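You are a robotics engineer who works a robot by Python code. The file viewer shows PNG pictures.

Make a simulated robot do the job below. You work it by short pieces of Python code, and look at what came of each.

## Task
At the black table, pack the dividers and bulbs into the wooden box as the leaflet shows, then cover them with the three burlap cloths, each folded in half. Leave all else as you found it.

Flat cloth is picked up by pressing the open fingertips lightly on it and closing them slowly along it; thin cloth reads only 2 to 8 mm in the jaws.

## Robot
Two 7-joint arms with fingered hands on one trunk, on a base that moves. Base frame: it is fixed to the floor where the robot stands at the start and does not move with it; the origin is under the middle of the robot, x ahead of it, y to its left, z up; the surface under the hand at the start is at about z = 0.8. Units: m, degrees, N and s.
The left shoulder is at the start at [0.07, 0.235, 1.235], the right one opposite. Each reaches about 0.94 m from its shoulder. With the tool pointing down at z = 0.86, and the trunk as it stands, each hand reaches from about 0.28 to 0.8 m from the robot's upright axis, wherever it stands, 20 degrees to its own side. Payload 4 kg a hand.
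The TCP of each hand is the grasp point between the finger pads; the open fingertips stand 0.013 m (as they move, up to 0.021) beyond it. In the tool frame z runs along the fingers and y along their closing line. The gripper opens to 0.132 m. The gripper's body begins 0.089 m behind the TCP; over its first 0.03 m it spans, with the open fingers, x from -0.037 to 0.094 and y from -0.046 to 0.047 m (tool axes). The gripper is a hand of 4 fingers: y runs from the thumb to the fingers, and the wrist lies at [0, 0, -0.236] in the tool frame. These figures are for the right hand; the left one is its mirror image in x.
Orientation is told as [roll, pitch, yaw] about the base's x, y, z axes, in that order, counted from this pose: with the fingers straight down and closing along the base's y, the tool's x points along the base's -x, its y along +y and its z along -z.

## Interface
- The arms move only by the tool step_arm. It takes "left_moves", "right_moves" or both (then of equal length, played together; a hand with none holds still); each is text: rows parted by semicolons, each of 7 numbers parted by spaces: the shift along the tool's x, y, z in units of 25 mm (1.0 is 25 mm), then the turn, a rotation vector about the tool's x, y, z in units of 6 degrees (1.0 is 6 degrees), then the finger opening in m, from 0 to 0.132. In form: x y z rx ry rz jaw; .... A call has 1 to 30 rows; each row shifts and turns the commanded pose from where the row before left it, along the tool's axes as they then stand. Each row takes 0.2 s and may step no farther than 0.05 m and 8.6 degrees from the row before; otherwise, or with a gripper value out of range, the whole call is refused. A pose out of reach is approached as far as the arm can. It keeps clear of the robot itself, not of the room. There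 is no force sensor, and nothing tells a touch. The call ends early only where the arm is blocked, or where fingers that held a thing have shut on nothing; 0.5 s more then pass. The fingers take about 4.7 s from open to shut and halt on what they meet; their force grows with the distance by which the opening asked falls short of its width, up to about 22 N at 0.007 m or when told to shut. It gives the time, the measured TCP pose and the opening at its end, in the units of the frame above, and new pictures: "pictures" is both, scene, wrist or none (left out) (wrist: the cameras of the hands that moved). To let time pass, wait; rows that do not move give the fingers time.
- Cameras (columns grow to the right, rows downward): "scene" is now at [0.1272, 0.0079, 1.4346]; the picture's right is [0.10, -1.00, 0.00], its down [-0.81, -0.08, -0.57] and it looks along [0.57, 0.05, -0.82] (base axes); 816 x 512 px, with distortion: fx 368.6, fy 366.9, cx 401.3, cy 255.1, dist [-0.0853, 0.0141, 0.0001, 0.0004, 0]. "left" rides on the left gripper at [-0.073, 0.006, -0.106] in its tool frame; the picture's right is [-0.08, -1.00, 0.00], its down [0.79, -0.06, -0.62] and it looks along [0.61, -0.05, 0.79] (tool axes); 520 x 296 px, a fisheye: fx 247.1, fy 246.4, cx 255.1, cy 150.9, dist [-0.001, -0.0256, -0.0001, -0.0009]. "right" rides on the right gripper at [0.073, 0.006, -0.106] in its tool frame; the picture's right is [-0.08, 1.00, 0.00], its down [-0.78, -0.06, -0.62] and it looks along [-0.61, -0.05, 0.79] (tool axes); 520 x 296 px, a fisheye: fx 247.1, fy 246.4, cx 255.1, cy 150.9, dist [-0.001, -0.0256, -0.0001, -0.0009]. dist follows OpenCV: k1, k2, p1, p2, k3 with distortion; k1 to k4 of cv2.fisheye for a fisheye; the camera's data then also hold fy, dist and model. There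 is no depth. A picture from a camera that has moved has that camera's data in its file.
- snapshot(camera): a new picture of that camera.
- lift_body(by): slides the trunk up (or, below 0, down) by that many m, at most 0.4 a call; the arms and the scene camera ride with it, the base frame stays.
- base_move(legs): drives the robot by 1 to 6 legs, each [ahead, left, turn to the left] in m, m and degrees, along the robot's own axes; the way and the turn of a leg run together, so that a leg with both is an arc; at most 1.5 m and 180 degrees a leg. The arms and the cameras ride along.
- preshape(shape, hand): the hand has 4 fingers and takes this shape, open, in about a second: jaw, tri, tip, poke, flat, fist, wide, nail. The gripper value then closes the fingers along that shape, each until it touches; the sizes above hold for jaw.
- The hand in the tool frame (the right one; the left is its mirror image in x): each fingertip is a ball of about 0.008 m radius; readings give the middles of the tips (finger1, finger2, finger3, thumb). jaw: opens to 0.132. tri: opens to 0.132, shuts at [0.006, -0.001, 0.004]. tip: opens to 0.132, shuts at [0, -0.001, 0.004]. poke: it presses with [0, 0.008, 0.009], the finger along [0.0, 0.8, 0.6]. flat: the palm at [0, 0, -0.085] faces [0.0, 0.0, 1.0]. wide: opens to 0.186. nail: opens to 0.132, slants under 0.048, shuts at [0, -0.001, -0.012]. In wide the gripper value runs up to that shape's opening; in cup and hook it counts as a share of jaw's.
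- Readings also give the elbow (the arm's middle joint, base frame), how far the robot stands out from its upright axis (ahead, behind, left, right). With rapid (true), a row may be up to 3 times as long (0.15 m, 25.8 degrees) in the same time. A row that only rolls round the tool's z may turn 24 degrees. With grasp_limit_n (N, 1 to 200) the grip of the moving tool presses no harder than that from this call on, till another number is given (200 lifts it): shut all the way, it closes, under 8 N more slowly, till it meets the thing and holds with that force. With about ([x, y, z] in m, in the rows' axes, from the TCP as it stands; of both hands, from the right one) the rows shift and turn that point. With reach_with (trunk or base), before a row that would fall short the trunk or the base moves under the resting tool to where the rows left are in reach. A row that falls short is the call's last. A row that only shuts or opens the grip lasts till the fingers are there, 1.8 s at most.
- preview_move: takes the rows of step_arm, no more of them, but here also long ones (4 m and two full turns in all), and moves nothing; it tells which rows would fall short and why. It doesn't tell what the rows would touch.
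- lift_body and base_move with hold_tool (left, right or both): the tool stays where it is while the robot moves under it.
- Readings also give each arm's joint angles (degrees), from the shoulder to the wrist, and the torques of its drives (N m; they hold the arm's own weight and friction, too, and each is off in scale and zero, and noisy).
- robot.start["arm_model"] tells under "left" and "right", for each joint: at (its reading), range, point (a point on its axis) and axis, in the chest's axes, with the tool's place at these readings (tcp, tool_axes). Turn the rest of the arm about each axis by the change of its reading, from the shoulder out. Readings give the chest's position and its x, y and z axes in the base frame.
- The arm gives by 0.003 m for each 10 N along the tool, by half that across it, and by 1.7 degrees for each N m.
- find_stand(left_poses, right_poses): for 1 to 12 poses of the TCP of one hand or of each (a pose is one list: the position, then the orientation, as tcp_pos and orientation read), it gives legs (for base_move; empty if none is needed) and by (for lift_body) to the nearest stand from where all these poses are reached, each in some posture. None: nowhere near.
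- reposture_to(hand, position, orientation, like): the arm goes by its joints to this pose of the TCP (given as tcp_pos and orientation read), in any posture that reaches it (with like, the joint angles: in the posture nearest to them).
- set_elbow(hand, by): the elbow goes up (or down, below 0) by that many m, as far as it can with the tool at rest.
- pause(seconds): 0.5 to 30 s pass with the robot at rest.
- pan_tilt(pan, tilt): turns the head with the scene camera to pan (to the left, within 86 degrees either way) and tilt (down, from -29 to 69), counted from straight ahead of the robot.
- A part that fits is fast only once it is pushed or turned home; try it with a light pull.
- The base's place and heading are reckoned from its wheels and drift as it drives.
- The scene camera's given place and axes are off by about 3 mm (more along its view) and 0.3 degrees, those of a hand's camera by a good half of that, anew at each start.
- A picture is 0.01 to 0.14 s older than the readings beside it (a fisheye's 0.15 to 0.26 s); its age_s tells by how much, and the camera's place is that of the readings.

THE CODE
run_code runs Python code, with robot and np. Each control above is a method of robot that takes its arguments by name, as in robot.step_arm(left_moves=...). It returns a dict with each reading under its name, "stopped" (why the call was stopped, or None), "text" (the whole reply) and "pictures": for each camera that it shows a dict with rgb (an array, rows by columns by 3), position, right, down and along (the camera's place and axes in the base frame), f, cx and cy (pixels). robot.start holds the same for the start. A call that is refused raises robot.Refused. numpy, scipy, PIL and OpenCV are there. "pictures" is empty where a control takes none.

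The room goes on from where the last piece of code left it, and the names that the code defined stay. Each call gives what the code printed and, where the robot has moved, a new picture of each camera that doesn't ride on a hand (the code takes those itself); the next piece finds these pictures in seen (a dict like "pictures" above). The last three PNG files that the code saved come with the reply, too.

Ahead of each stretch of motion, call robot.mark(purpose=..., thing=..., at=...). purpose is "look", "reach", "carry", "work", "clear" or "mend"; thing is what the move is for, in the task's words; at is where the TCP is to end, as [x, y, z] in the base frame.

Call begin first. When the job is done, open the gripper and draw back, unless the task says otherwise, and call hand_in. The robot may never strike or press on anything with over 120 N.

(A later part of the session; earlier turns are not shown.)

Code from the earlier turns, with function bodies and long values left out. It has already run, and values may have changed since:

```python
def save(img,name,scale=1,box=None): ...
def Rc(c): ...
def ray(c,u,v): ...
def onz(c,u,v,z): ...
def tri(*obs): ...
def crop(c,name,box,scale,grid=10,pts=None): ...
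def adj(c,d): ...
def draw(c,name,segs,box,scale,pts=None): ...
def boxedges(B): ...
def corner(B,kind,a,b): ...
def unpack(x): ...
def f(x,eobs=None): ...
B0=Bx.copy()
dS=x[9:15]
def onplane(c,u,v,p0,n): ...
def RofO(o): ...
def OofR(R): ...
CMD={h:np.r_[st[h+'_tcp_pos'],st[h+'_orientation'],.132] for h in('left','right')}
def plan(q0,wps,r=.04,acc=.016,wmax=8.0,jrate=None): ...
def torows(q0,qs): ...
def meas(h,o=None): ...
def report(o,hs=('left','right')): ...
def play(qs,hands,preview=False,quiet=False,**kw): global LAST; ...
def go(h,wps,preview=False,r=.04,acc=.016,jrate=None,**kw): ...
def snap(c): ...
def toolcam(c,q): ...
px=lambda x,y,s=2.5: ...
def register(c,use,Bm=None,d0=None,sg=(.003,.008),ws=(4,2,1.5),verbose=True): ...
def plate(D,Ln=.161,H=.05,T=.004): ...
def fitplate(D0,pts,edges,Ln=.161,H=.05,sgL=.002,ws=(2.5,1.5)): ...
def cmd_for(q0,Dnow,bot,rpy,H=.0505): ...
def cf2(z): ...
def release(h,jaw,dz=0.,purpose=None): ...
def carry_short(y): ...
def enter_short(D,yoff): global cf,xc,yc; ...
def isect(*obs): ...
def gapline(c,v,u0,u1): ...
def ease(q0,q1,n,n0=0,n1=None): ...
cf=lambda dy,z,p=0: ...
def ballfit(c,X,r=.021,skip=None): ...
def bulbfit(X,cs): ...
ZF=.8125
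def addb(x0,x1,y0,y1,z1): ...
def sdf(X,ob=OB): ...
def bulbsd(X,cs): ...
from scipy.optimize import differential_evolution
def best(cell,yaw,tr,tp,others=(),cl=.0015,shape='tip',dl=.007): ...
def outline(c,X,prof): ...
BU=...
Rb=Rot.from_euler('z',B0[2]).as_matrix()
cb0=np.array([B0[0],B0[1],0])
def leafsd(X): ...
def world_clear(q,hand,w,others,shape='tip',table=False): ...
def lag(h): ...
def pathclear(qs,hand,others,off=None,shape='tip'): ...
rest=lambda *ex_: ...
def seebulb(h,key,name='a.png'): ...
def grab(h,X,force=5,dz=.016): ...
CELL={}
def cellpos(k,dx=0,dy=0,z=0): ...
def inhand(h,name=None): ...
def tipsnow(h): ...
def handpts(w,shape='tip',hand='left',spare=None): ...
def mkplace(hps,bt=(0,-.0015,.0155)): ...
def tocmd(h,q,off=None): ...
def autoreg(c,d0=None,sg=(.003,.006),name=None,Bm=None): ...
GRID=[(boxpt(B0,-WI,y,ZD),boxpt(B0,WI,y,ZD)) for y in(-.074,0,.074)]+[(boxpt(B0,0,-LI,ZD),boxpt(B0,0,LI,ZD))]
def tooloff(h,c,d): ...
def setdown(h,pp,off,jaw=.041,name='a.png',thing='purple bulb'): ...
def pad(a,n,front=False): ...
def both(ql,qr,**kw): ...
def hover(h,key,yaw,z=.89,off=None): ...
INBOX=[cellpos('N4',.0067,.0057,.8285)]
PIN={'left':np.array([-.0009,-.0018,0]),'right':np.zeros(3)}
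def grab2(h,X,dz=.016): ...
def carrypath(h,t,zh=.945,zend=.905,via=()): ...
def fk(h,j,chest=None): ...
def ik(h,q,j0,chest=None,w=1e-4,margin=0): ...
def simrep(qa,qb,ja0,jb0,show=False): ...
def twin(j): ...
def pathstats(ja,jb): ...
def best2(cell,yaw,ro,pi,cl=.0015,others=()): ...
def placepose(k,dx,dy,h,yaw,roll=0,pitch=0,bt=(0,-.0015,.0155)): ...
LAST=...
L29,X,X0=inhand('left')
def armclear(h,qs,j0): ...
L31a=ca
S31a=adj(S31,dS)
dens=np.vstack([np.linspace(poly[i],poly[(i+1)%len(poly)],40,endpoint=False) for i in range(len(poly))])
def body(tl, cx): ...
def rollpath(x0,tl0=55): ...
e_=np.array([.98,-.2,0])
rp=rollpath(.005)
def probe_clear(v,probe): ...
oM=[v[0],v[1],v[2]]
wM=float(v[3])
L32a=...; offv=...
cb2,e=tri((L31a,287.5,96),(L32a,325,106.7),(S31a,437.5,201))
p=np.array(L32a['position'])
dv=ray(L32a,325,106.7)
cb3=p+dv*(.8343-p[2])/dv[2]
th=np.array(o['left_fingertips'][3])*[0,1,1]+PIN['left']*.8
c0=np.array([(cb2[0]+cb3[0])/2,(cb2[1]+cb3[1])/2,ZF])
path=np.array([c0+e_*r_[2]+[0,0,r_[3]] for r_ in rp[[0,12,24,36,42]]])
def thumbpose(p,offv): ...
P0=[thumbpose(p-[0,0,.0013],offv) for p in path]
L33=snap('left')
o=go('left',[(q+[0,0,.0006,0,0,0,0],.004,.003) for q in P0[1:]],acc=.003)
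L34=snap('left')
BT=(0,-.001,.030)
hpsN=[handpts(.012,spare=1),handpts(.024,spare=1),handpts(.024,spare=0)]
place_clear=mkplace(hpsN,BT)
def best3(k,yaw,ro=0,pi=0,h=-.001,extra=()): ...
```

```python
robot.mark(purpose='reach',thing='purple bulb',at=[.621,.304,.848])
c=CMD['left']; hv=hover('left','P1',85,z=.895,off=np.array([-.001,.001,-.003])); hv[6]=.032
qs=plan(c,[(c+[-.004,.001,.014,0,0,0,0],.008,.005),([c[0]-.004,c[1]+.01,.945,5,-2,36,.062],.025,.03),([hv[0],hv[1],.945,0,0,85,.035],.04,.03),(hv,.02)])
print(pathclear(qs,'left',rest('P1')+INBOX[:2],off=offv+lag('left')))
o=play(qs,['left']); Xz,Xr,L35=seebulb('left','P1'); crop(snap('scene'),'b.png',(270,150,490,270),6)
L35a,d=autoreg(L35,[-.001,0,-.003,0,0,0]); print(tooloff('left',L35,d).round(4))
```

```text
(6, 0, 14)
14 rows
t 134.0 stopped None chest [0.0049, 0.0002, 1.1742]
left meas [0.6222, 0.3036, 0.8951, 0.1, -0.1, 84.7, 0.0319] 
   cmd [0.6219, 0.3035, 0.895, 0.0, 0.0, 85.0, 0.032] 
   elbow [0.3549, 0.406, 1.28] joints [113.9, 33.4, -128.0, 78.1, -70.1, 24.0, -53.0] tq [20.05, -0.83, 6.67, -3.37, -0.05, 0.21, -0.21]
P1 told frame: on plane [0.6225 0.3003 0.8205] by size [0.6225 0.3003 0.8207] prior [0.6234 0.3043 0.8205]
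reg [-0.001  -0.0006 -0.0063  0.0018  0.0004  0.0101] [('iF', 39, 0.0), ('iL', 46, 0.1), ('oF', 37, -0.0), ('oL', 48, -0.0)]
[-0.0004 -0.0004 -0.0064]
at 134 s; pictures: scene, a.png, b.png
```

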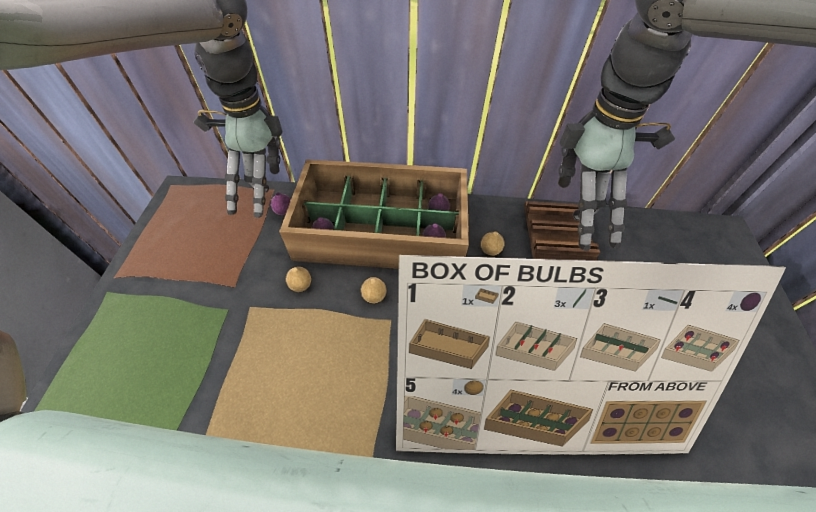

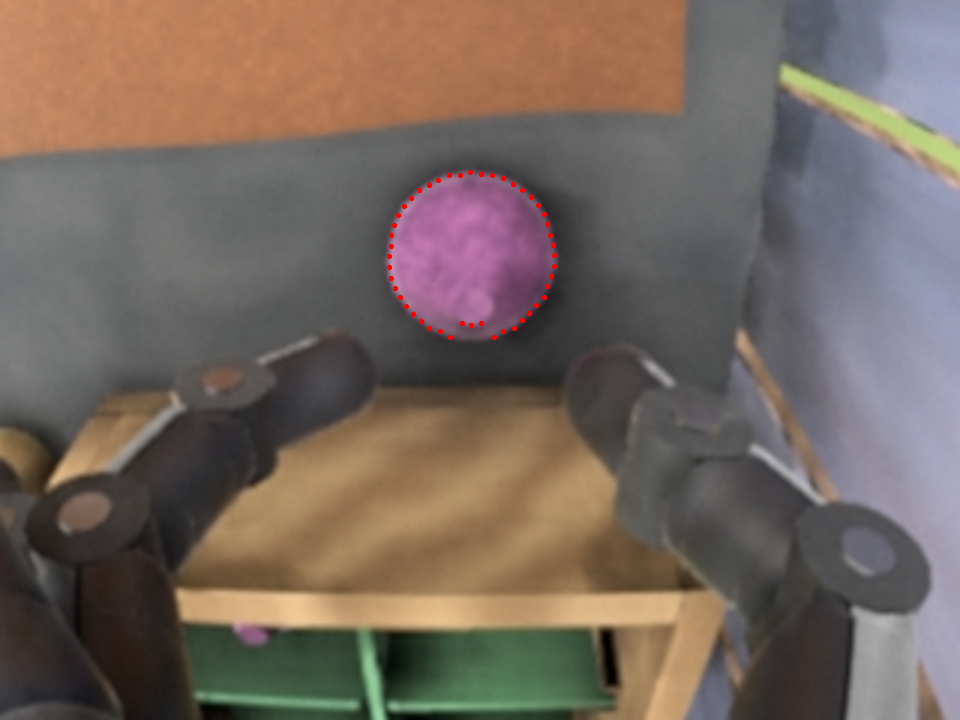

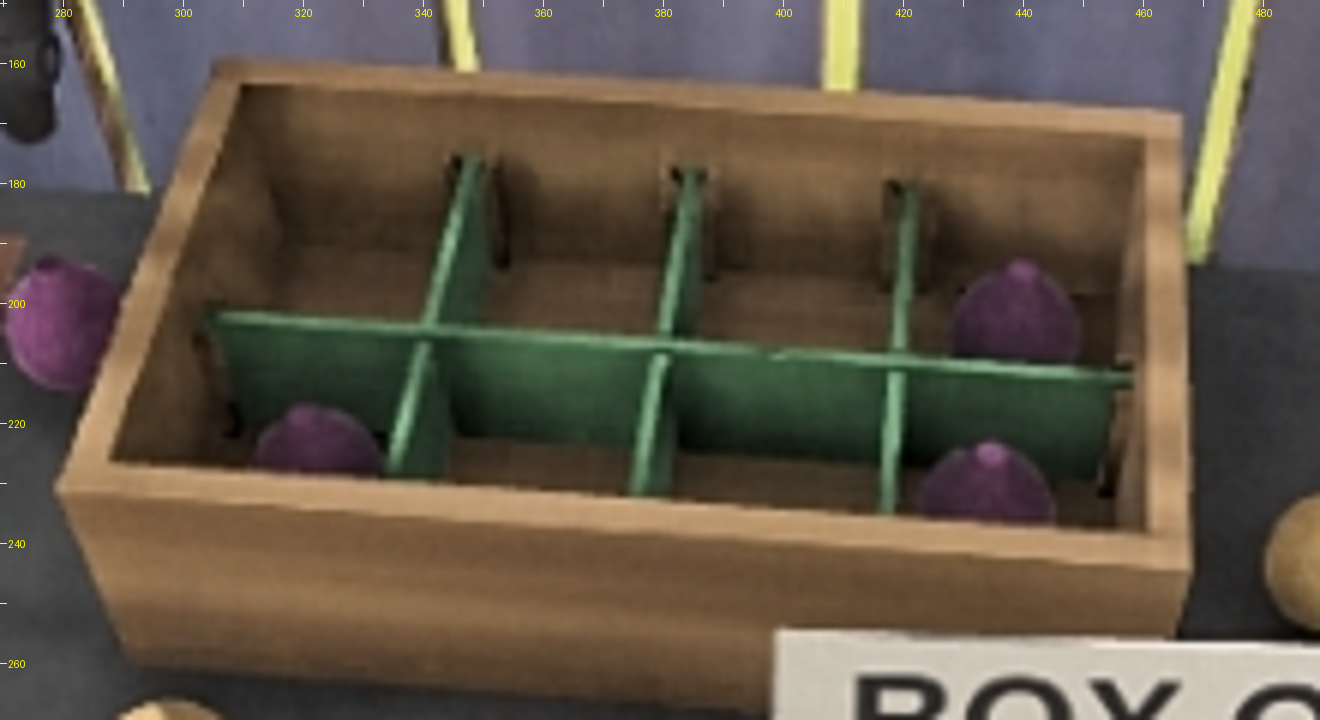

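```python
nk=onz(L35,258.6,101.3,.822+.029); print(nk.round(4))
def grabneck(h,X,force=6,dz=.029):
    t=np.array(X)-RofO(CMD[h][3:6])@PIN[h]+[0,0,dz]-lag(h); c=CMD[h]; g=np.r_[t,c[3:6],.03]
    o=play(plan(c,[(np.r_[t[:2],t[2]+.02,c[3:6],.03],.018),(g,.01)],r=.01),[h],quiet=True)
    if o['stopped']: return o
    g2=g.copy(); g2[6]=0
    o=play([g2],[h],grasp_limit_n=force); print(o[h+'_fingertips']); return o
o=grabneck('left',[(.6225+nk[0])/2,(.3007+nk[1])/2,.822])
L36=snap('left'); crop(L36,'a.png',(170,40,350,190),5)
robot.mark(purpose='carry',thing='purple bulb',at=[.627,.205,.86])
c=CMD['left']; o=go('left',[(c+[0,0,.008,0,0,0,0],.004)],acc=.004); print(o['left_fingertips'])
L37=snap('left'); crop(L37,'b.png',(170,40,350,190),5)
```

```text
[0.6238 0.3005 0.851 ]
1 rows
t 136.9 stopped None chest [0.0047, 0.0001, 1.1742]
left meas [0.6212, 0.299, 0.8521, 0.0, -0.1, 84.7, 0.0143] 
   cmd [0.6209, 0.2998, 0.8509, 0.0, 0.0, 85.0, 0.0] 
   elbow [0.363, 0.4059, 1.2559] joints [109.2, 33.3, -127.8, 77.9, -66.7, 20.9, -51.7] tq [19.96, -0.5, 5.27, -3.5, -0.07, 0.17, -0.23]
[[-0.0234, 0.095, -0.0056], [0.0003, 0.0132, 0.0045], [0.0237, 0.0947, -0.0064], [0.0004, -0.0147, 0.0032]]
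4 rows
t 138.2 stopped None chest [0.0049, 0.0002, 1.1742]
left meas [0.6209, 0.2991, 0.8589, 0.1, -0.1, 84.7, 0.0075] 
   cmd [0.6209, 0.2998, 0.8589, 0.0, 0.0, 85.0, 0.0] 
   elbow [0.3619, 0.4059, 1.2602] joints [109.9, 33.4, -127.6, 78.1, -67.4, 21.2, -51.8] tq [21.72, -0.56, 6.15, -3.59, -0.05, 0.16, -0.11]
[[-0.0226, 0.0888, -0.002], [-0.0003, 0.0075, 0.0033], [0.0235, 0.0888, -0.0015], [-0.0001, -0.0096, 0.0021]]
at 138 s; pictures: scene, a.png, b.png
```

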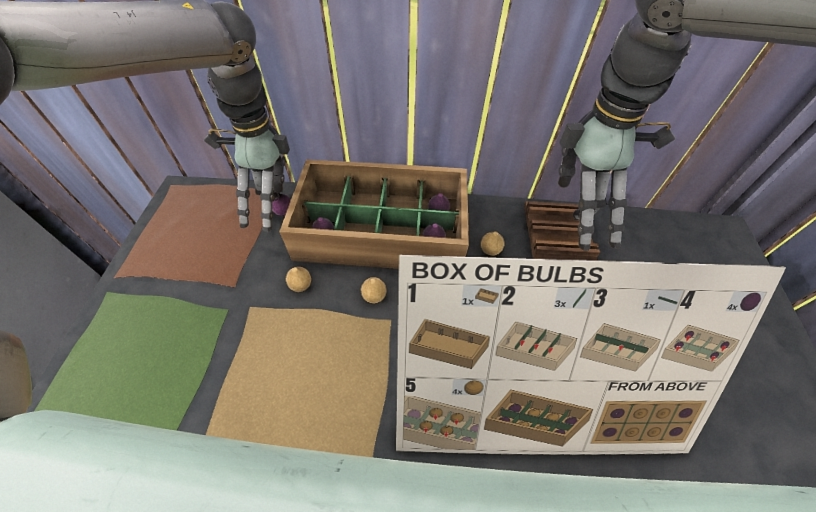

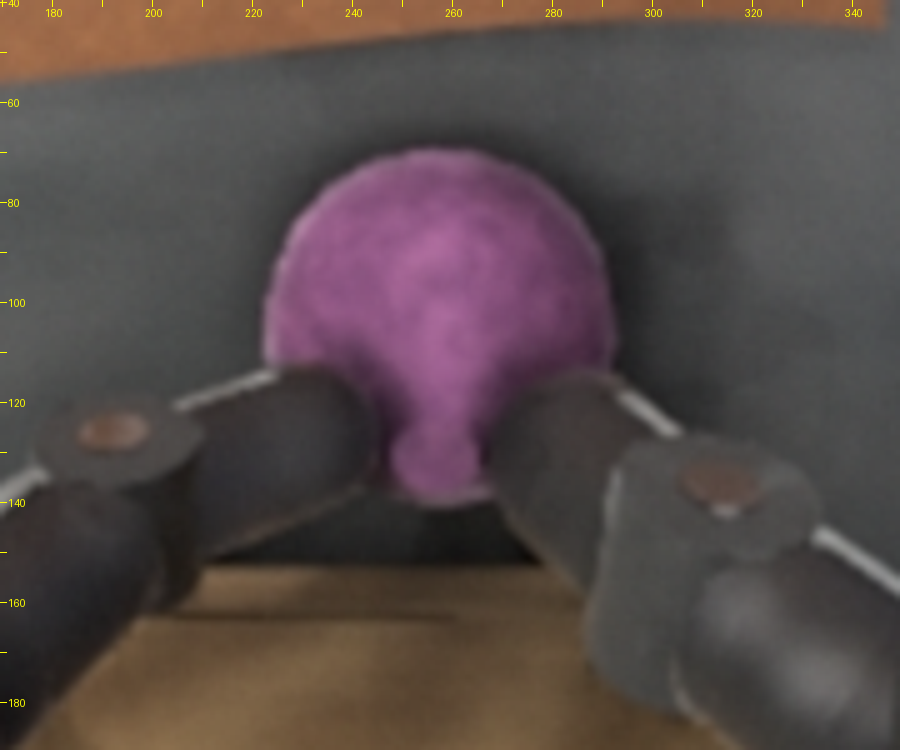

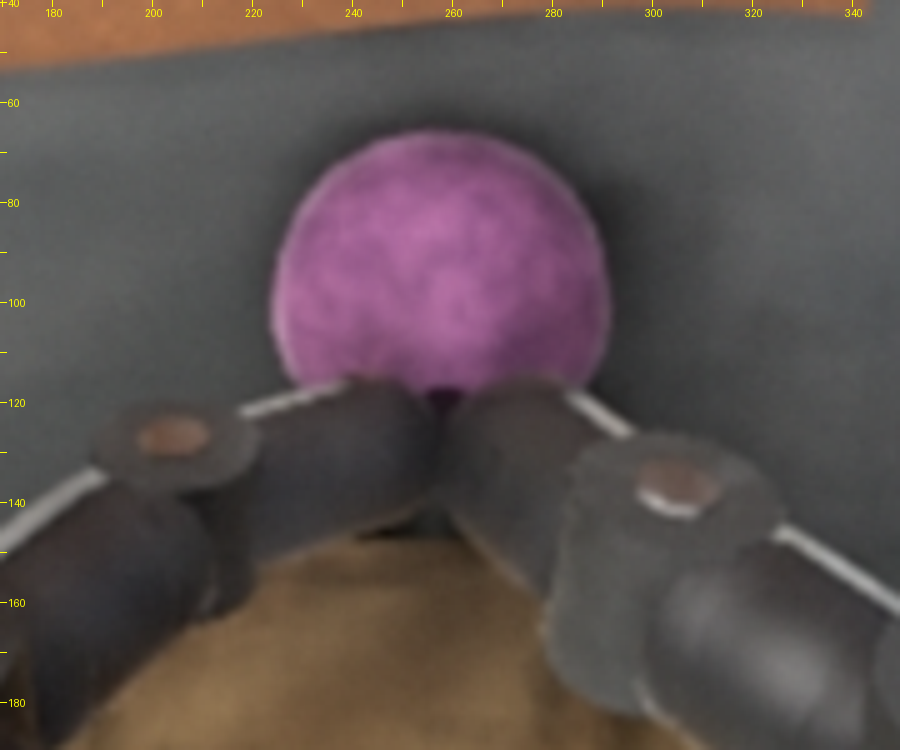

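```python
from scipy.spatial import cKDTree
kd=cKDTree(dens[:,::-1])   # (r, s)
def gripgeom(roll,phi1):
    """thumb centre at latitude phi1; finger centre where the tips' line meets the hull; returns opening, bulb middle in tool, friction angles"""
    T=.0273*np.array([-np.cos(np.radians(phi1)),np.sin(np.radians(phi1))]); u=np.array([np.cos(np.radians(roll)),np.sin(np.radians(roll))])
    s=.065
    while kd.query(T+u*s)[0]>.006 and s>.02: s-=.0005
    F=T+u*s; cF=dens[kd.query(F)[1]][::-1]; cT=dens[kd.query(T)[1]][::-1]; ln=(cF-cT)/np.linalg.norm(cF-cT)
    a1=np.degrees(np.arccos(ln@(cT-T)/np.linalg.norm(cT-T))); a2=np.degrees(np.arccos(ln@(F-cF)/np.linalg.norm(cF-F)))
    mid=(T+F)/2; dn=np.array([u[1],-u[0]])
    return s-.017,np.array([0,-mid@u-.0015,-mid@dn+.0043]),a1,a2
for ro,ph in((0,24),(15,8),(20,3),(25,-2),(30,-8),(35,-12),(-20,45)): print(ro,ph,[np.round(a,4) for a in gripgeom(ro,ph)])
def study(k,yw,ro,ph,spares,pmax=25,extra=()):
    w,bt,_,_=gripgeom(ro,ph); pc=mkplace([handpts(w,spare=s) for s in spares]+[handpts(w+.007,spare=0)],bt); cx_,cy_=CELL[k]; oth=[(b-cb0)@Rb for b in list(INBOX)+list(extra)]
    f=lambda v:v[2]+20*max(0,.0012-pc([v[0],v[1],v[2],ro,v[4],v[3]],oth))+1e-5*abs(v[4])
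    v=differential_evolution(f,[(cx_-.016,cx_+.016),(cy_-.012,cy_+.012),(0,.04),yw,(-pmax,pmax+1e-3)],popsize=9,maxiter=40,tol=1e-3,seed=1,polish=False).x
    return np.r_[(v[:2]-CELL[k]).round(4),v[2].round(4),v[3:].round(0)].tolist()
for k,yws in(('F1',((-90,0),(90,180))),('F2',((0,90),(-90,0)))):
    for yw in yws:
        for ro,ph in((0,24),(15,8),(25,-2),(35,-12)): print(k,ro,study(k,yw,ro,ph,[1],0),study(k,yw,ro,ph,[0],0))
```

```text
0 24 [np.float64(0.033), array([ 0.    , -0.0016,  0.0154]), np.float64(23.1953), np.float64(23.0605)]
15 8 [np.float64(0.0335), array([ 0.    , -0.0016,  0.015 ]), np.float64(23.5242), np.float64(24.7674)]
20 3 [np.float64(0.0335), array([ 0.    , -0.0016,  0.015 ]), np.float64(23.8591), np.float64(17.2202)]
25 -2 [np.float64(0.034), array([ 0.    , -0.0019,  0.015 ]), np.float64(23.2536), np.float64(14.1355)]
30 -8 [np.float64(0.0345), array([ 0.    , -0.0019,  0.0145]), np.float64(23.4268), np.float64(6.8852)]
35 -12 [np.float64(0.035), array([ 0.    , -0.0024,  0.015 ]), np.float64(26.2248), np.float64(3.2545)]
-20 45 [np.float64(0.033), array([ 0.    , -0.0018,  0.0158]), np.float64(16.534), np.float64(25.9311)]
F1 0 [-0.0066, -0.0056, 0.0209, -49.0, 0.0] [-0.0066, -0.0056, 0.021, -49.0, 0.0]
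F1 15 [0.0025, 0.0021, 0.0221, -49.0, 0.0] [0.0025, 0.0021, 0.0221, -49.0, 0.0]
F1 25 [0.009, 0.0079, 0.0257, -49.0, 0.0] [0.009, 0.0079, 0.0257, -49.0, 0.0]
F1 35 [0.0149, 0.0118, 0.0333, -49.0, 0.0] [0.0149, 0.0118, 0.0333, -49.0, 0.0]
F1 0 [-0.0053, 0.0016, 0.0265, 125.0, 0.0] [-0.0042, -0.0038, 0.0219, 131.0, 0.0]
F1 15 [-0.0158, -0.0119, 0.0318, 130.0, 0.0] [-0.0158, -0.0119, 0.0318, 130.0, 0.0]
F1 25 [-0.016, -0.0119, 0.0399, 130.0, 0.0] [-0.016, -0.0119, 0.0399, 130.0, 0.0]
F1 35 [0.016, 0.0037, 0.0007, 149.0, 0.0] [0.016, 0.0037, 0.0007, 149.0, 0.0]
F2 0 [0.0011, -0.0014, 0.0235, 37.0, 0.0] [-0.0036, -0.0017, 0.0186, 44.0, 0.0]
F2 15 [-0.0152, 0.0075, 0.0232, 41.0, 0.0] [-0.0152, 0.0075, 0.0232, 41.0, 0.0]
F2 25 [-0.0159, 0.0112, 0.0311, 35.0, 0.0] [-0.0159, 0.0112, 0.0311, 35.0, 0.0]
F2 35 [-0.0158, 0.012, 0.04, 33.0, 0.0] [-0.0158, 0.012, 0.04, 33.0, 0.0]
F2 0 [0.0001, -0.0034, 0.0323, -0.0, 0.0] [-0.0122, -0.0011, 0.0246, -35.0, 0.0]
F2 15 [-0.0027, 0.0072, 0.023, -40.0, 0.0] [0.0035, 0.007, 0.0188, -46.0, 0.0]
F2 25 [0.0093, 0.0111, 0.0248, -48.0, 0.0] [0.0092, 0.0112, 0.0248, -47.0, 0.0]
F2 35 [0.0147, 0.0113, 0.0338, -51.0, 0.0] [0.0147, 0.0113, 0.0338, -51.0, 0.0]
at 138 s; pictures: none, as the robot has not moved
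```

```python
robot.mark(purpose='mend',thing='purple bulb',at=[.621,.300,.835])
c=CMD['left'].copy(); g=c.copy(); g[2]=.8355
qs=np.array([np.r_[c[:6],.044],np.r_[c[:2],.85,c[3:6],.047],np.r_[c[:2],.842,c[3:6],.05],np.r_[g[:6],.05]])
o=play(qs,['left'],quiet=True)
Xz,Xr,L38=seebulb('left','P1'); print(meas('left'),o['left_fingertips'])
```

```text
P1 told frame: on plane [0.6216 0.3026 0.8205] by size [0.6216 0.3013 0.8182] prior [0.6234 0.3043 0.8205]
[6.213e-01 2.995e-01 8.349e-01 1.000e-01 0.000e+00 8.470e+01 4.880e-02] [[-0.0231, 0.1015, -0.0119], [-0.0003, 0.0326, 0.0057], [0.023, 0.1025, -0.0113], [0.0001, -0.0343, 0.0035]]
at 140 s; pictures: scene, a.png
```

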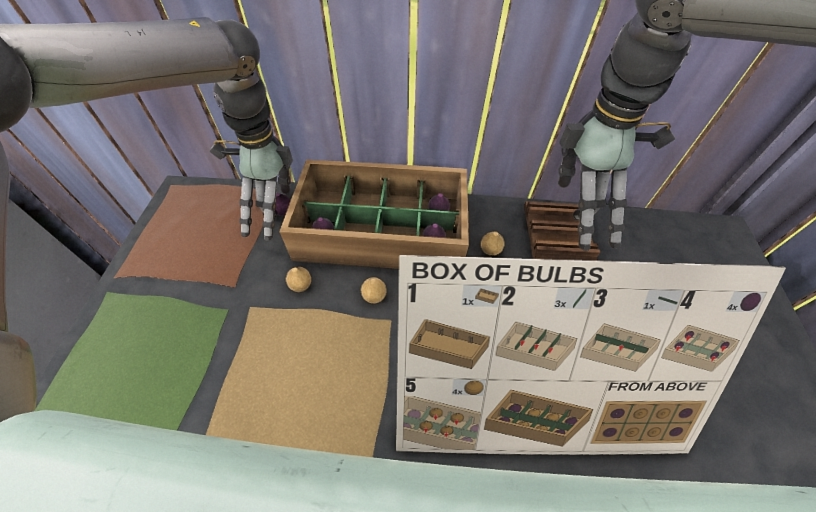

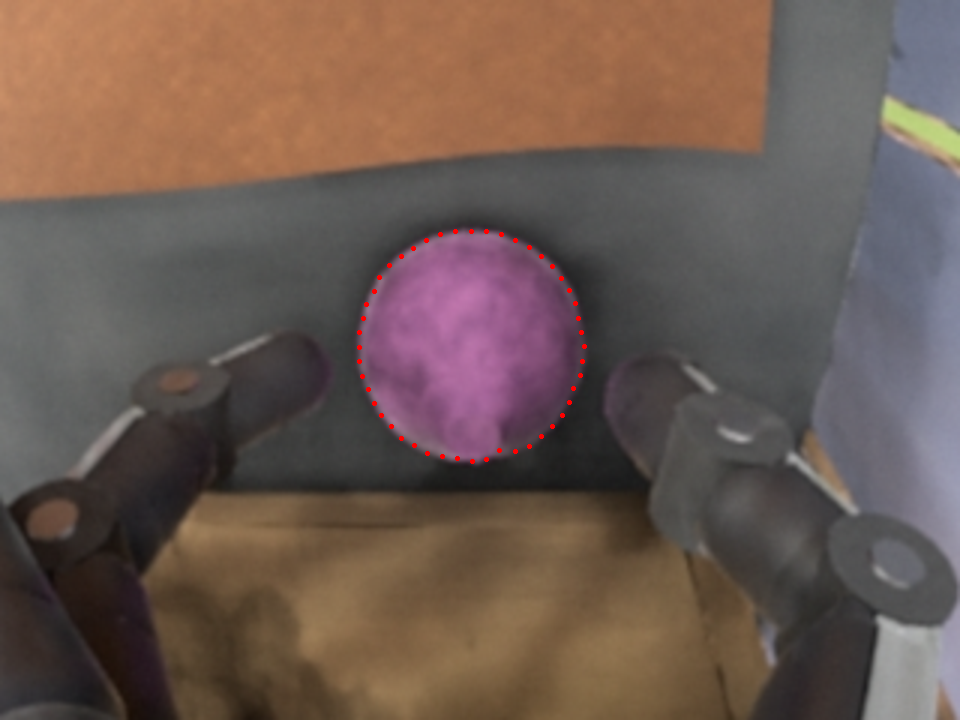

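```python
g=CMD['left'].copy(); g[1]+=.0027; g[2]-=.0003; g[6]=.046; g2=g.copy(); g2[6]=.025
o=play([g,g2],['left'],grasp_limit_n=5); print(o['left_fingertips'])
L39,X,X0=inhand('left','a.png'); crop(L29,'b.png',(150,40,370,200),4,grid=0)
```

```text
2 rows
t 141.8 stopped None chest [0.0048, 0.0002, 1.1743]
left meas [0.6214, 0.3018, 0.8358, 0.0, -0.1, 84.7, 0.0316] 
   cmd [0.6209, 0.3025, 0.8352, 0.0, 0.0, 85.0, 0.025] 
   elbow [0.3651, 0.4089, 1.241] joints [106.0, 34.1, -125.1, 76.7, -67.4, 18.5, -53.1] tq [21.33, -0.06, 6.41, -3.16, -0.1, 0.13, -0.19]
[[-0.0232, 0.0936, -0.005], [0.0, 0.0234, 0.0043], [0.0224, 0.0934, -0.0054], [0.0004, -0.0256, 0.0039]]
bulb in tool: by size [ 0.0012 -0.0004  0.0134] on x=0 [ 0.     -0.0003  0.0114]
at 142 s; pictures: scene, a.png, b.png
```

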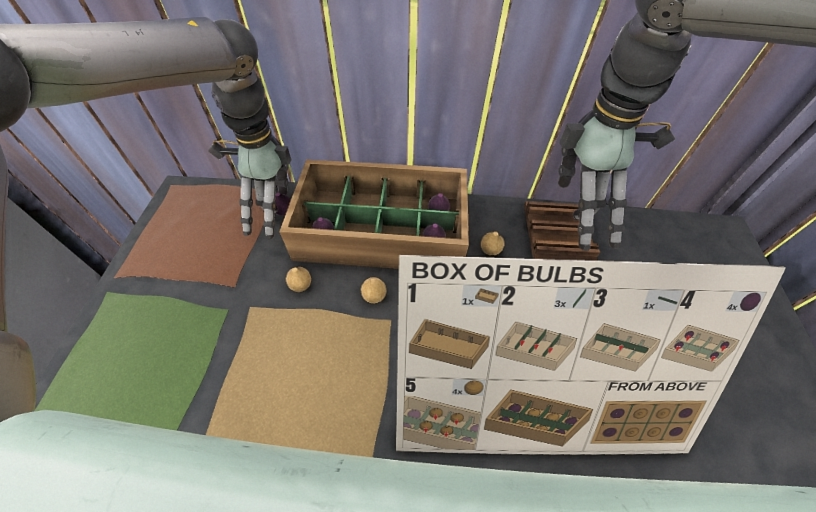

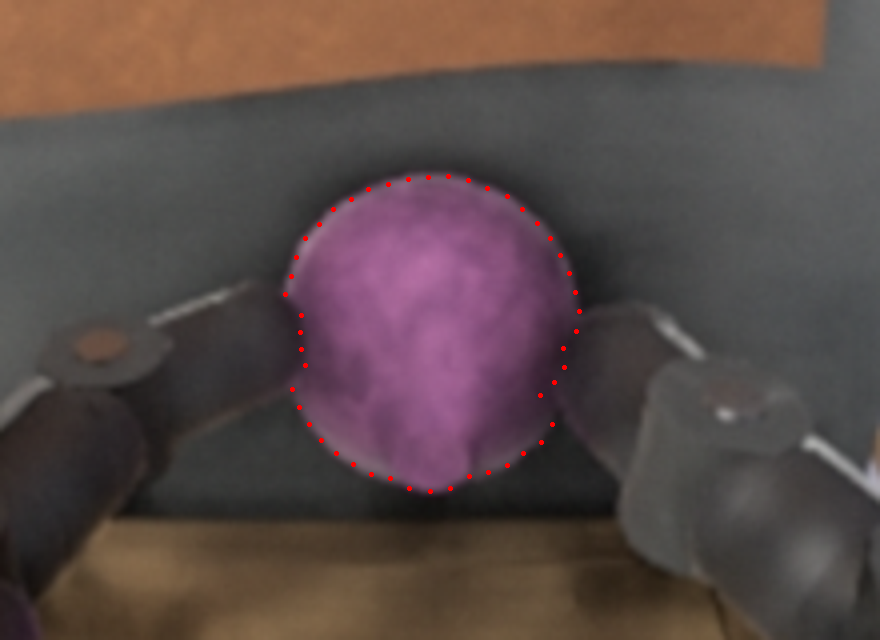

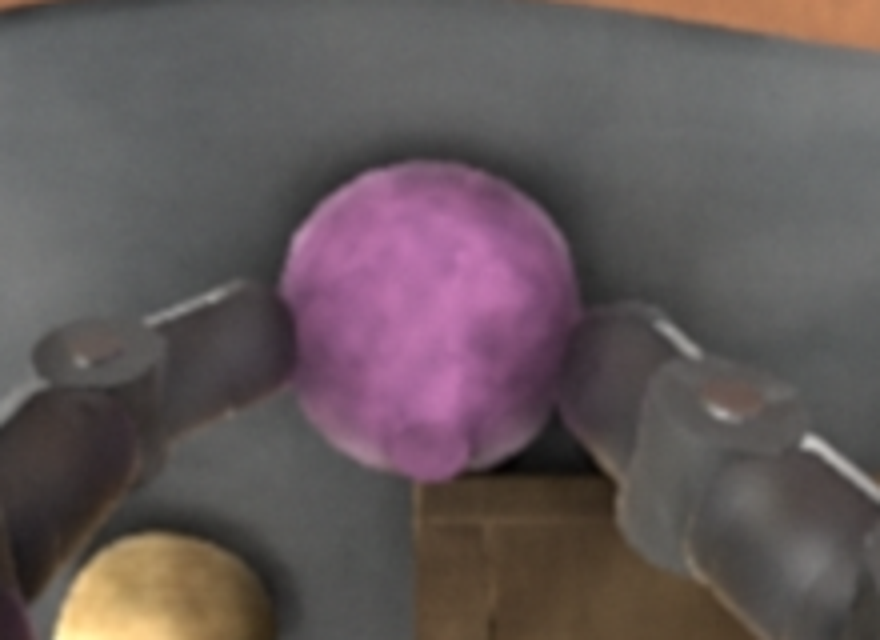

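```python
place_clear=mkplace([handpts(.032,spare=1),handpts(.037,spare=1),handpts(.037,spare=0)])
oth=[(b-cb0)@Rb for b in INBOX]
for yw in((-50,-48),(-44,-42),(-40,-38),(120,135)):
    b=best2(CELL['F1'],yw,0,0,cl=.001,others=oth); q=placepose('F1',*b); j,e=ik('left',q,LAST['left_joint angles']+np.array([0,0,0,0,0,0,b[3]-85])); print(b,j.round(0),round(e,4))
b=best2(CELL['F1'],(-46,-44),0,0,cl=.001,others=oth); pp=placepose('F1',*b); t=tocmd('left',pp,np.array([-.001,0,-.004])); t[6]=.025
qs=carrypath('left',t); print(b,pathclear(qs,'left',rest('P1')+INBOX))
pv=play(np.vstack([qs,t]),['left'],preview=True)
```

```text
[-0.0066, -0.0056, 0.018, -49.0] [ 112.   21. -131.   79.  -61.   26. -172.] 0.0
[-0.0047, -0.0069, 0.0254, -44.0] [ 107.   24. -121.   76.  -70.   21. -172.] 0.0
[-0.0059, -0.008, 0.0294, -40.0] [ 107.   24. -121.   76.  -71.   21. -168.] 0.0
[-0.0052, 0.0017, 0.0245, 125.0] [ 107.   25. -120.   77.  -71.   20.   -4.] 0.0
[-0.0078, -0.0062, 0.0222, -46.0] (11, 24, 25)
26 rows; every row is in reach
left fingertips at the last pose, as now bent (base frame): [[0.708, 0.249, 0.875], [0.641, 0.215, 0.865], [0.676, 0.282, 0.875], [0.606, 0.181, 0.866]]
at 142 s; pictures: scene
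```

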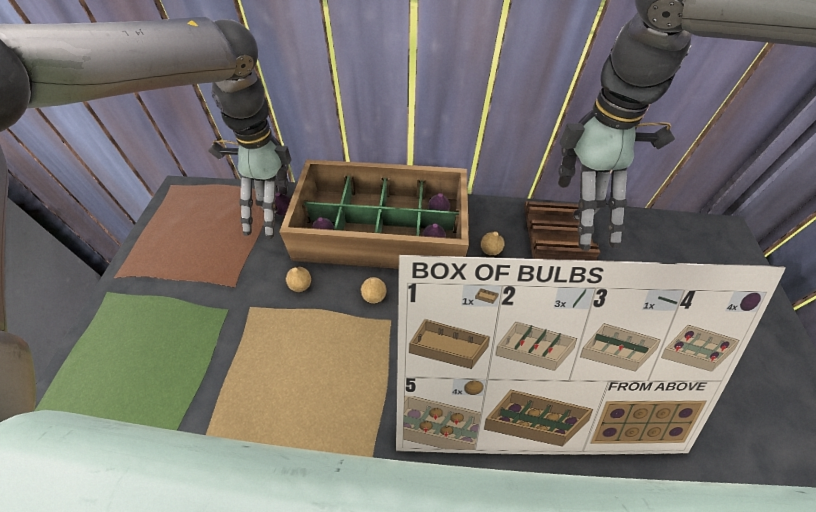

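```python
pp=placepose('F1',-.0066,-.0056,.019,-49); t=tocmd('left',pp,np.array([-.001,0,-.004])); t[6]=.025
qs=carrypath('left',t,zh=.95); print(pathclear(qs,'left',rest('P1')+INBOX))
pv=play(np.vstack([qs,t]),['left'],preview=True)
if 'every row is in reach' in pv['text']:
    robot.mark(purpose='carry',thing='purple bulb',at=pp[:3].round(3).tolist())
    o=play(qs,['left']); L40,X,X0=inhand('left','b.png'); ca,d=autoreg(L40,[-.001,0,-.003,0,0,0],name='a.png'); off=tooloff('left',L40,d); print(off.round(4),o['left_fingertips'])
```

```text
(13, 25, 26)
27 rows; every row is in reach
left fingertips at the last pose, as now bent (base frame): [[0.712, 0.245, 0.871], [0.643, 0.215, 0.861], [0.682, 0.279, 0.871], [0.607, 0.183, 0.862]]
26 rows
t 147.5 stopped None chest [0.0048, -0.0002, 1.1751]
left meas [0.626, 0.1995, 0.9053, -0.1, 0.2, -48.8, 0.0313] 
   cmd [0.6259, 0.2005, 0.905, 0.0, 0.0, -48.7881, 0.025] 
   elbow [0.3732, 0.328, 1.3211] joints [119.6, 18.9, -137.5, 81.1, -57.2, 32.9, -168.8] tq [21.42, 1.5, 5.49, -5.11, 0.15, 0.02, -0.22]
bulb in tool: by size [ 0.0064 -0.0032  0.0215] on x=0 [ 0.     -0.0025  0.0112]
reg [-0.0012 -0.     -0.003   0.001  -0.0012  0.0091] [('iF', 15, 0.2), ('iN', 33, -0.1), ('oF', 15, 0.0), ('oN', 29, 0.2)]
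[-0.0016 -0.0004 -0.003 ] [[-0.0228, 0.0832, 0.0013], [0.0, 0.0234, 0.0043], [0.023, 0.0822, 0.0004], [0.0004, -0.0256, 0.0039]]
at 147 s; pictures: scene, b.png, a.png
```

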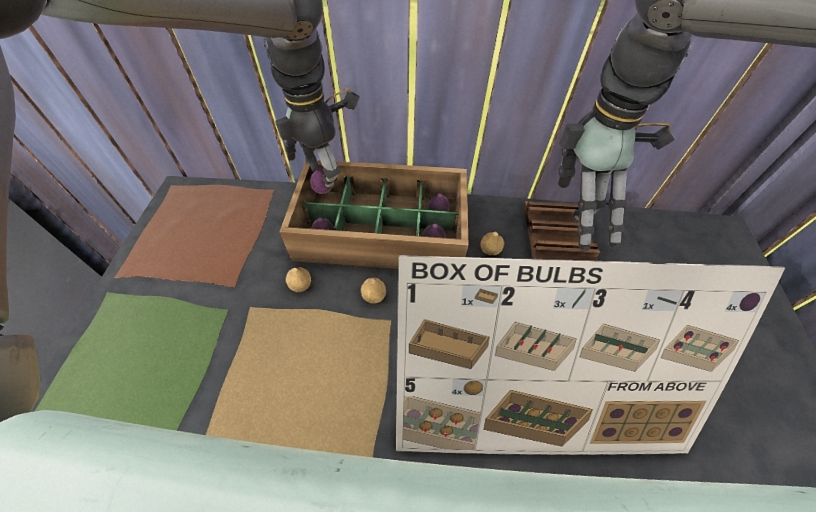

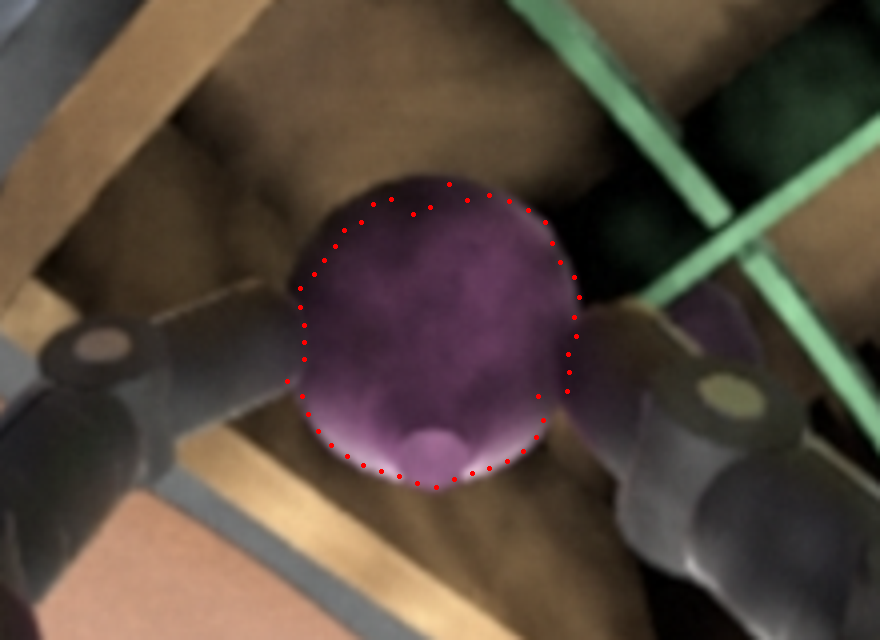

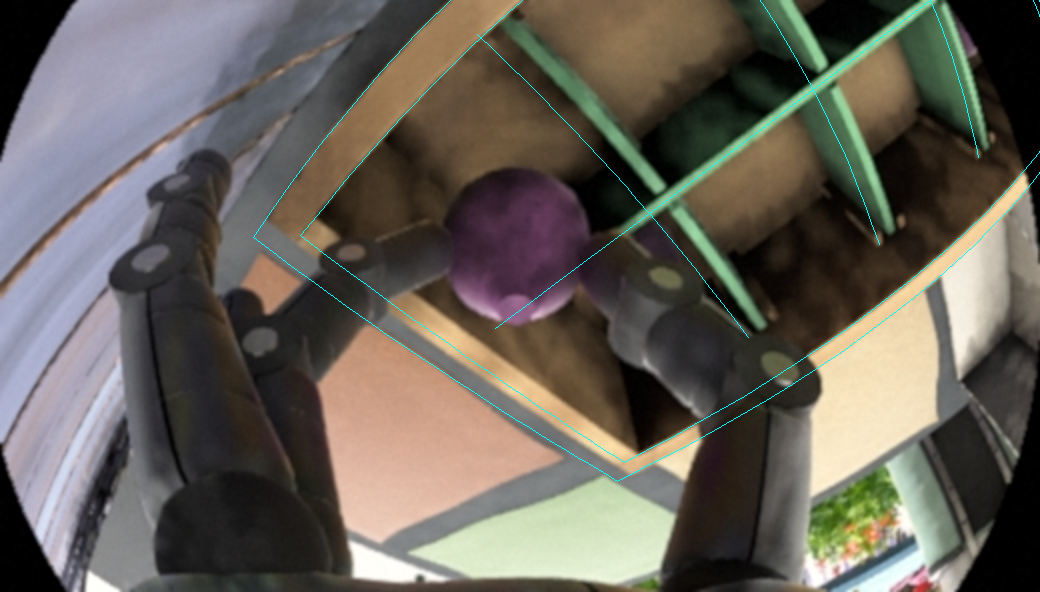

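```python
ca,d=autoreg(L40,[-.001,.007,-.003,0,0,.009],sg=(.004,.008),name='a.png'); off=tooloff('left',L40,d); print(off.round(4))
S40=snap('scene'); S40a,dd=register(S40,[('oN',.05,.95),('oF',.4,.95),('oL',.05,.5),('oR',.05,.95),('iN',.05,.95),('iF',.4,.95),('iL',.05,.5),('iR',.05,.95),('bN',.05,.55)],d0=dS,sg=(.002,.002))
draw(adj(S40,dS),'b.png',list(boxedges(B0).values())[:8]+GRID,(270,140,490,270),6)
```

```text
reg [-0.0013  0.0085 -0.0026 -0.0006 -0.0028  0.0111] [('iF', 12, 0.0), ('iL', 51, 0.0), ('iN', 33, -0.1), ('oF', 12, -0.0), ('oL', 51, -0.0), ('oN', 29, 0.1)]
[-0.0016  0.0078 -0.0028]
[-0.001   0.0001 -0.0003  0.0007  0.0001 -0.0013] [('oN', 16, 0.0), ('oF', 16, 0.0), ('oL', 16, -0.02), ('oR', 14, 0.07), ('iN', 16, -0.0), ('iF', 16, 0.05), ('iL', 16, 0.05), ('iR', 16, -0.12), ('bN', 16, -0.08)]
at 147 s; pictures: a.png, b.png
```

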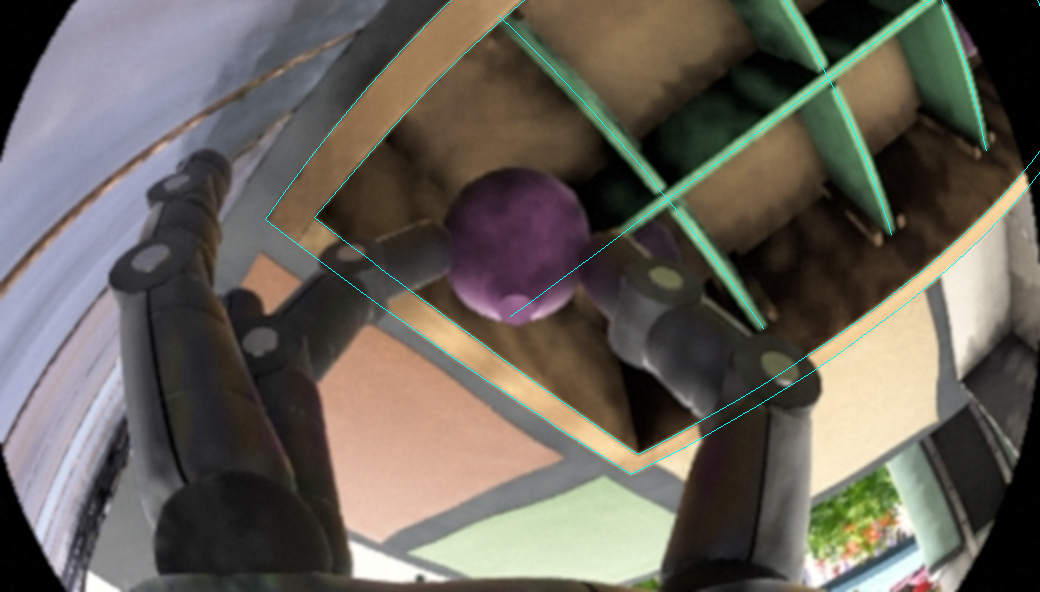

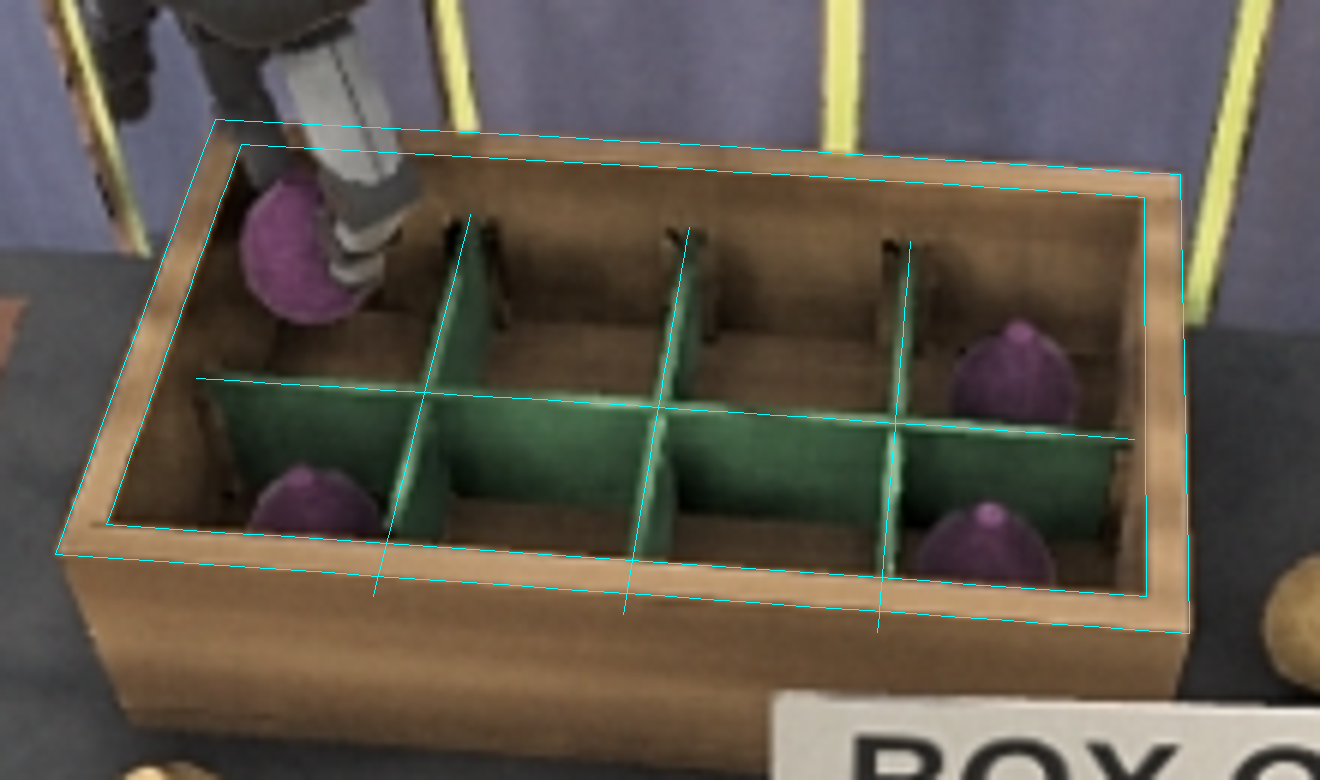

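```python
def setdown2(h,pp,off,dyaw=0,thing='purple bulb',name='a.png'):
    t=tocmd(h,pp,off); t[6]=CMD[h][6]; t[5]-=dyaw
    o=go(h,[(np.r_[t[:2],t[2]+.022,t[3:]],.012,.005),(t,.008)],acc=.008)
    if o['stopped']: return o
    w=o[h+'_opening']
    robot.mark(purpose='clear',thing=thing,at=t[:3].round(3).tolist())
    t2=t.copy(); t2[6]=w+.006
    o=play([t,t2],[h],grasp_limit_n=2); print(o[h+'_fingertips']); save(snap(h)['rgb'],name,2); return o
off2=off+RofO(CMD['left'][3:6])@PIN['left']*.8
o=setdown2('left',pp,off2,dyaw=.5)
```

```text
6 rows
t 148.9 stopped None chest [0.0049, -0.0001, 1.175]
left meas [0.6272, 0.1939, 0.8653, 0.2, -0.1, -49.3, 0.0313] 
   cmd [0.6276, 0.1945, 0.8655, 0.0, 0.0, -49.2881, 0.025] 
   elbow [0.384, 0.3249, 1.298] joints [115.3, 18.4, -137.6, 80.6, -54.5, 29.2, -167.8] tq [22.85, 1.74, 4.72, -4.92, 0.08, -0.05, -0.09]
2 rows
t 150.4 stopped None chest [0.0049, -0.0002, 1.175]
left meas [0.6276, 0.1935, 0.8657, 0.2, -0.1, -49.3, 0.0362] 
   cmd [0.6276, 0.1945, 0.8655, 0.0, 0.0, -49.2881, 0.0373] 
   elbow [0.384, 0.3249, 1.298] joints [115.3, 18.4, -137.6, 80.6, -54.5, 29.2, -167.8] tq [22.61, 1.13, 5.3, -3.88, 0.07, 0.11, -0.11]
[[-0.0226, 0.098, -0.007], [-0.0001, 0.027, 0.0056], [0.0229, 0.1009, -0.011], [-0.0005, -0.0283, 0.004]]
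at 150 s; pictures: scene, a.png
```

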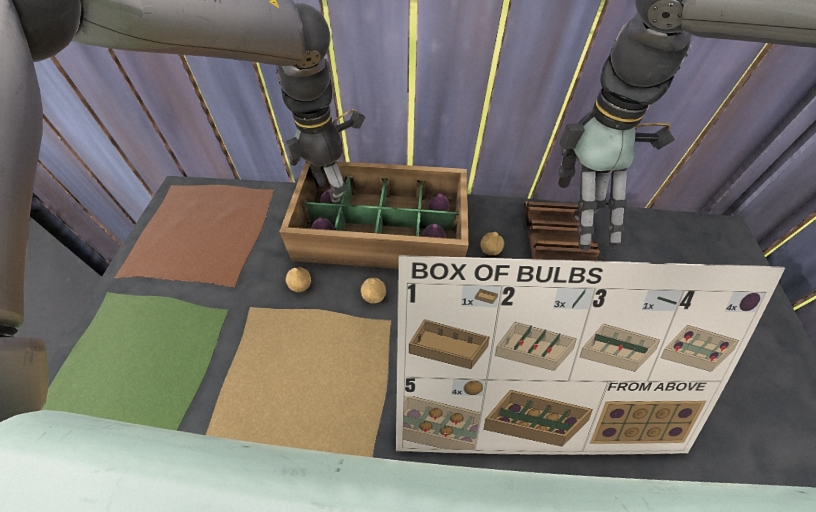

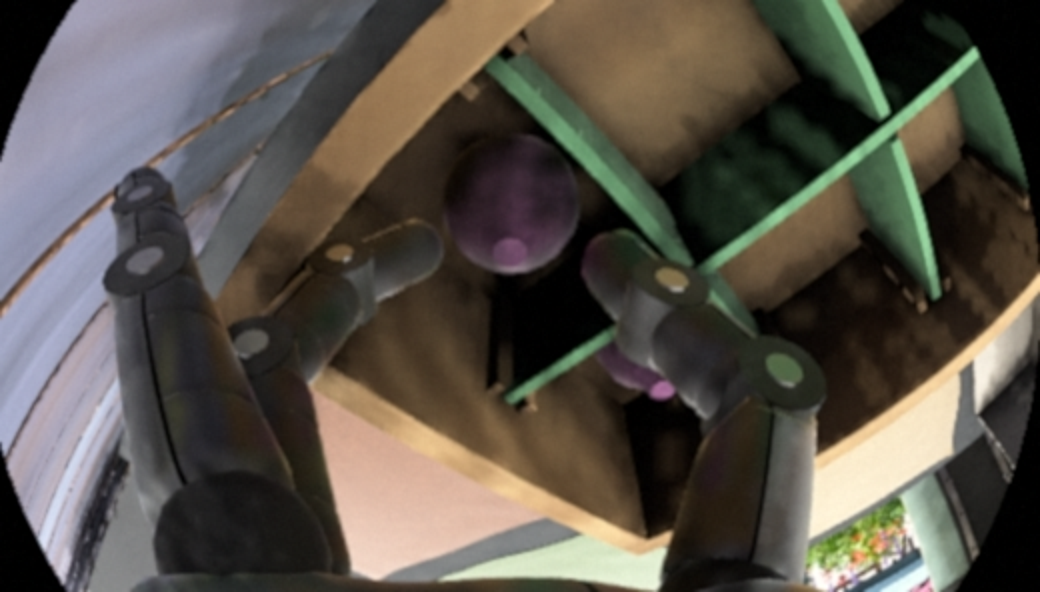

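```python
del BU['P1']; INBOX.append(cellpos('F1',-.0066,-.0056,.8285))
oth=[(b-cb0)@Rb for b in INBOX]
for k,yws in(('F2',((25,60),(-60,-25),(120,155))),('N2',((-60,-25),(25,60)))):
    for yw in yws: print(k,[best2(CELL[k],yw,ro,0,cl=.001,others=oth) for ro in(0,3)])
robot.mark(purpose='reach',thing='yellow bulb',at=[.4465,.222,.834])
c=CMD['left']; hv=hover('left','Y1',5,z=.885,off=np.array([-.001,.003,-.003]))
qs=plan(c,[([c[0],c[1],.945,*c[3:6],.039],.025,.03),([hv[0],hv[1],.945,0,0,5,.054],.04,.03),(hv,.02)])
print(pathclear(qs,'left',rest('Y1')+INBOX,off=off+lag('left')))
o=play(qs,['left']); Xz,Xr,L41=seebulb('left','Y1')
```

```text
F2 [[0.0024, -0.0017, 0.0209, 37.0], [-0.0094, 0.0042, 0.0225, 45.0]]
F2 [[0.007, -0.0031, 0.0298, -25.0], [0.0072, -0.0015, 0.0292, -25.0]]
F2 [[0.0023, 0.0017, 0.0209, 142.0], [0.0001, -0.0002, 0.0206, 143.0]]
N2 [[-0.0023, -0.0017, 0.0209, -38.0], [-0.0, 0.0002, 0.0206, -37.0]]
N2 [[-0.007, -0.0031, 0.0298, 25.0], [-0.0071, -0.0012, 0.0288, 25.0]]
(1, 0, 14)
14 rows
t 153.6 stopped None chest [0.0043, 0.0002, 1.1741]
left meas [0.4474, 0.2193, 0.8846, 0.0, 0.1, 5.0, 0.0529] 
   cmd [0.4475, 0.2202, 0.885, 0.0, 0.0, 5.0, 0.054] 
   elbow [0.313, 0.4529, 1.2989] joints [120.8, 42.9, -124.8, 123.0, -67.3, 11.6, -99.4] tq [15.3, -0.69, 6.86, -1.38, -0.05, 0.02, -0.21]
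Y1 told frame: on plane [0.4494 0.2184 0.8205] by size [0.4493 0.2184 0.8202] prior [0.4485 0.2222 0.8205]
at 154 s; pictures: scene, a.png
```

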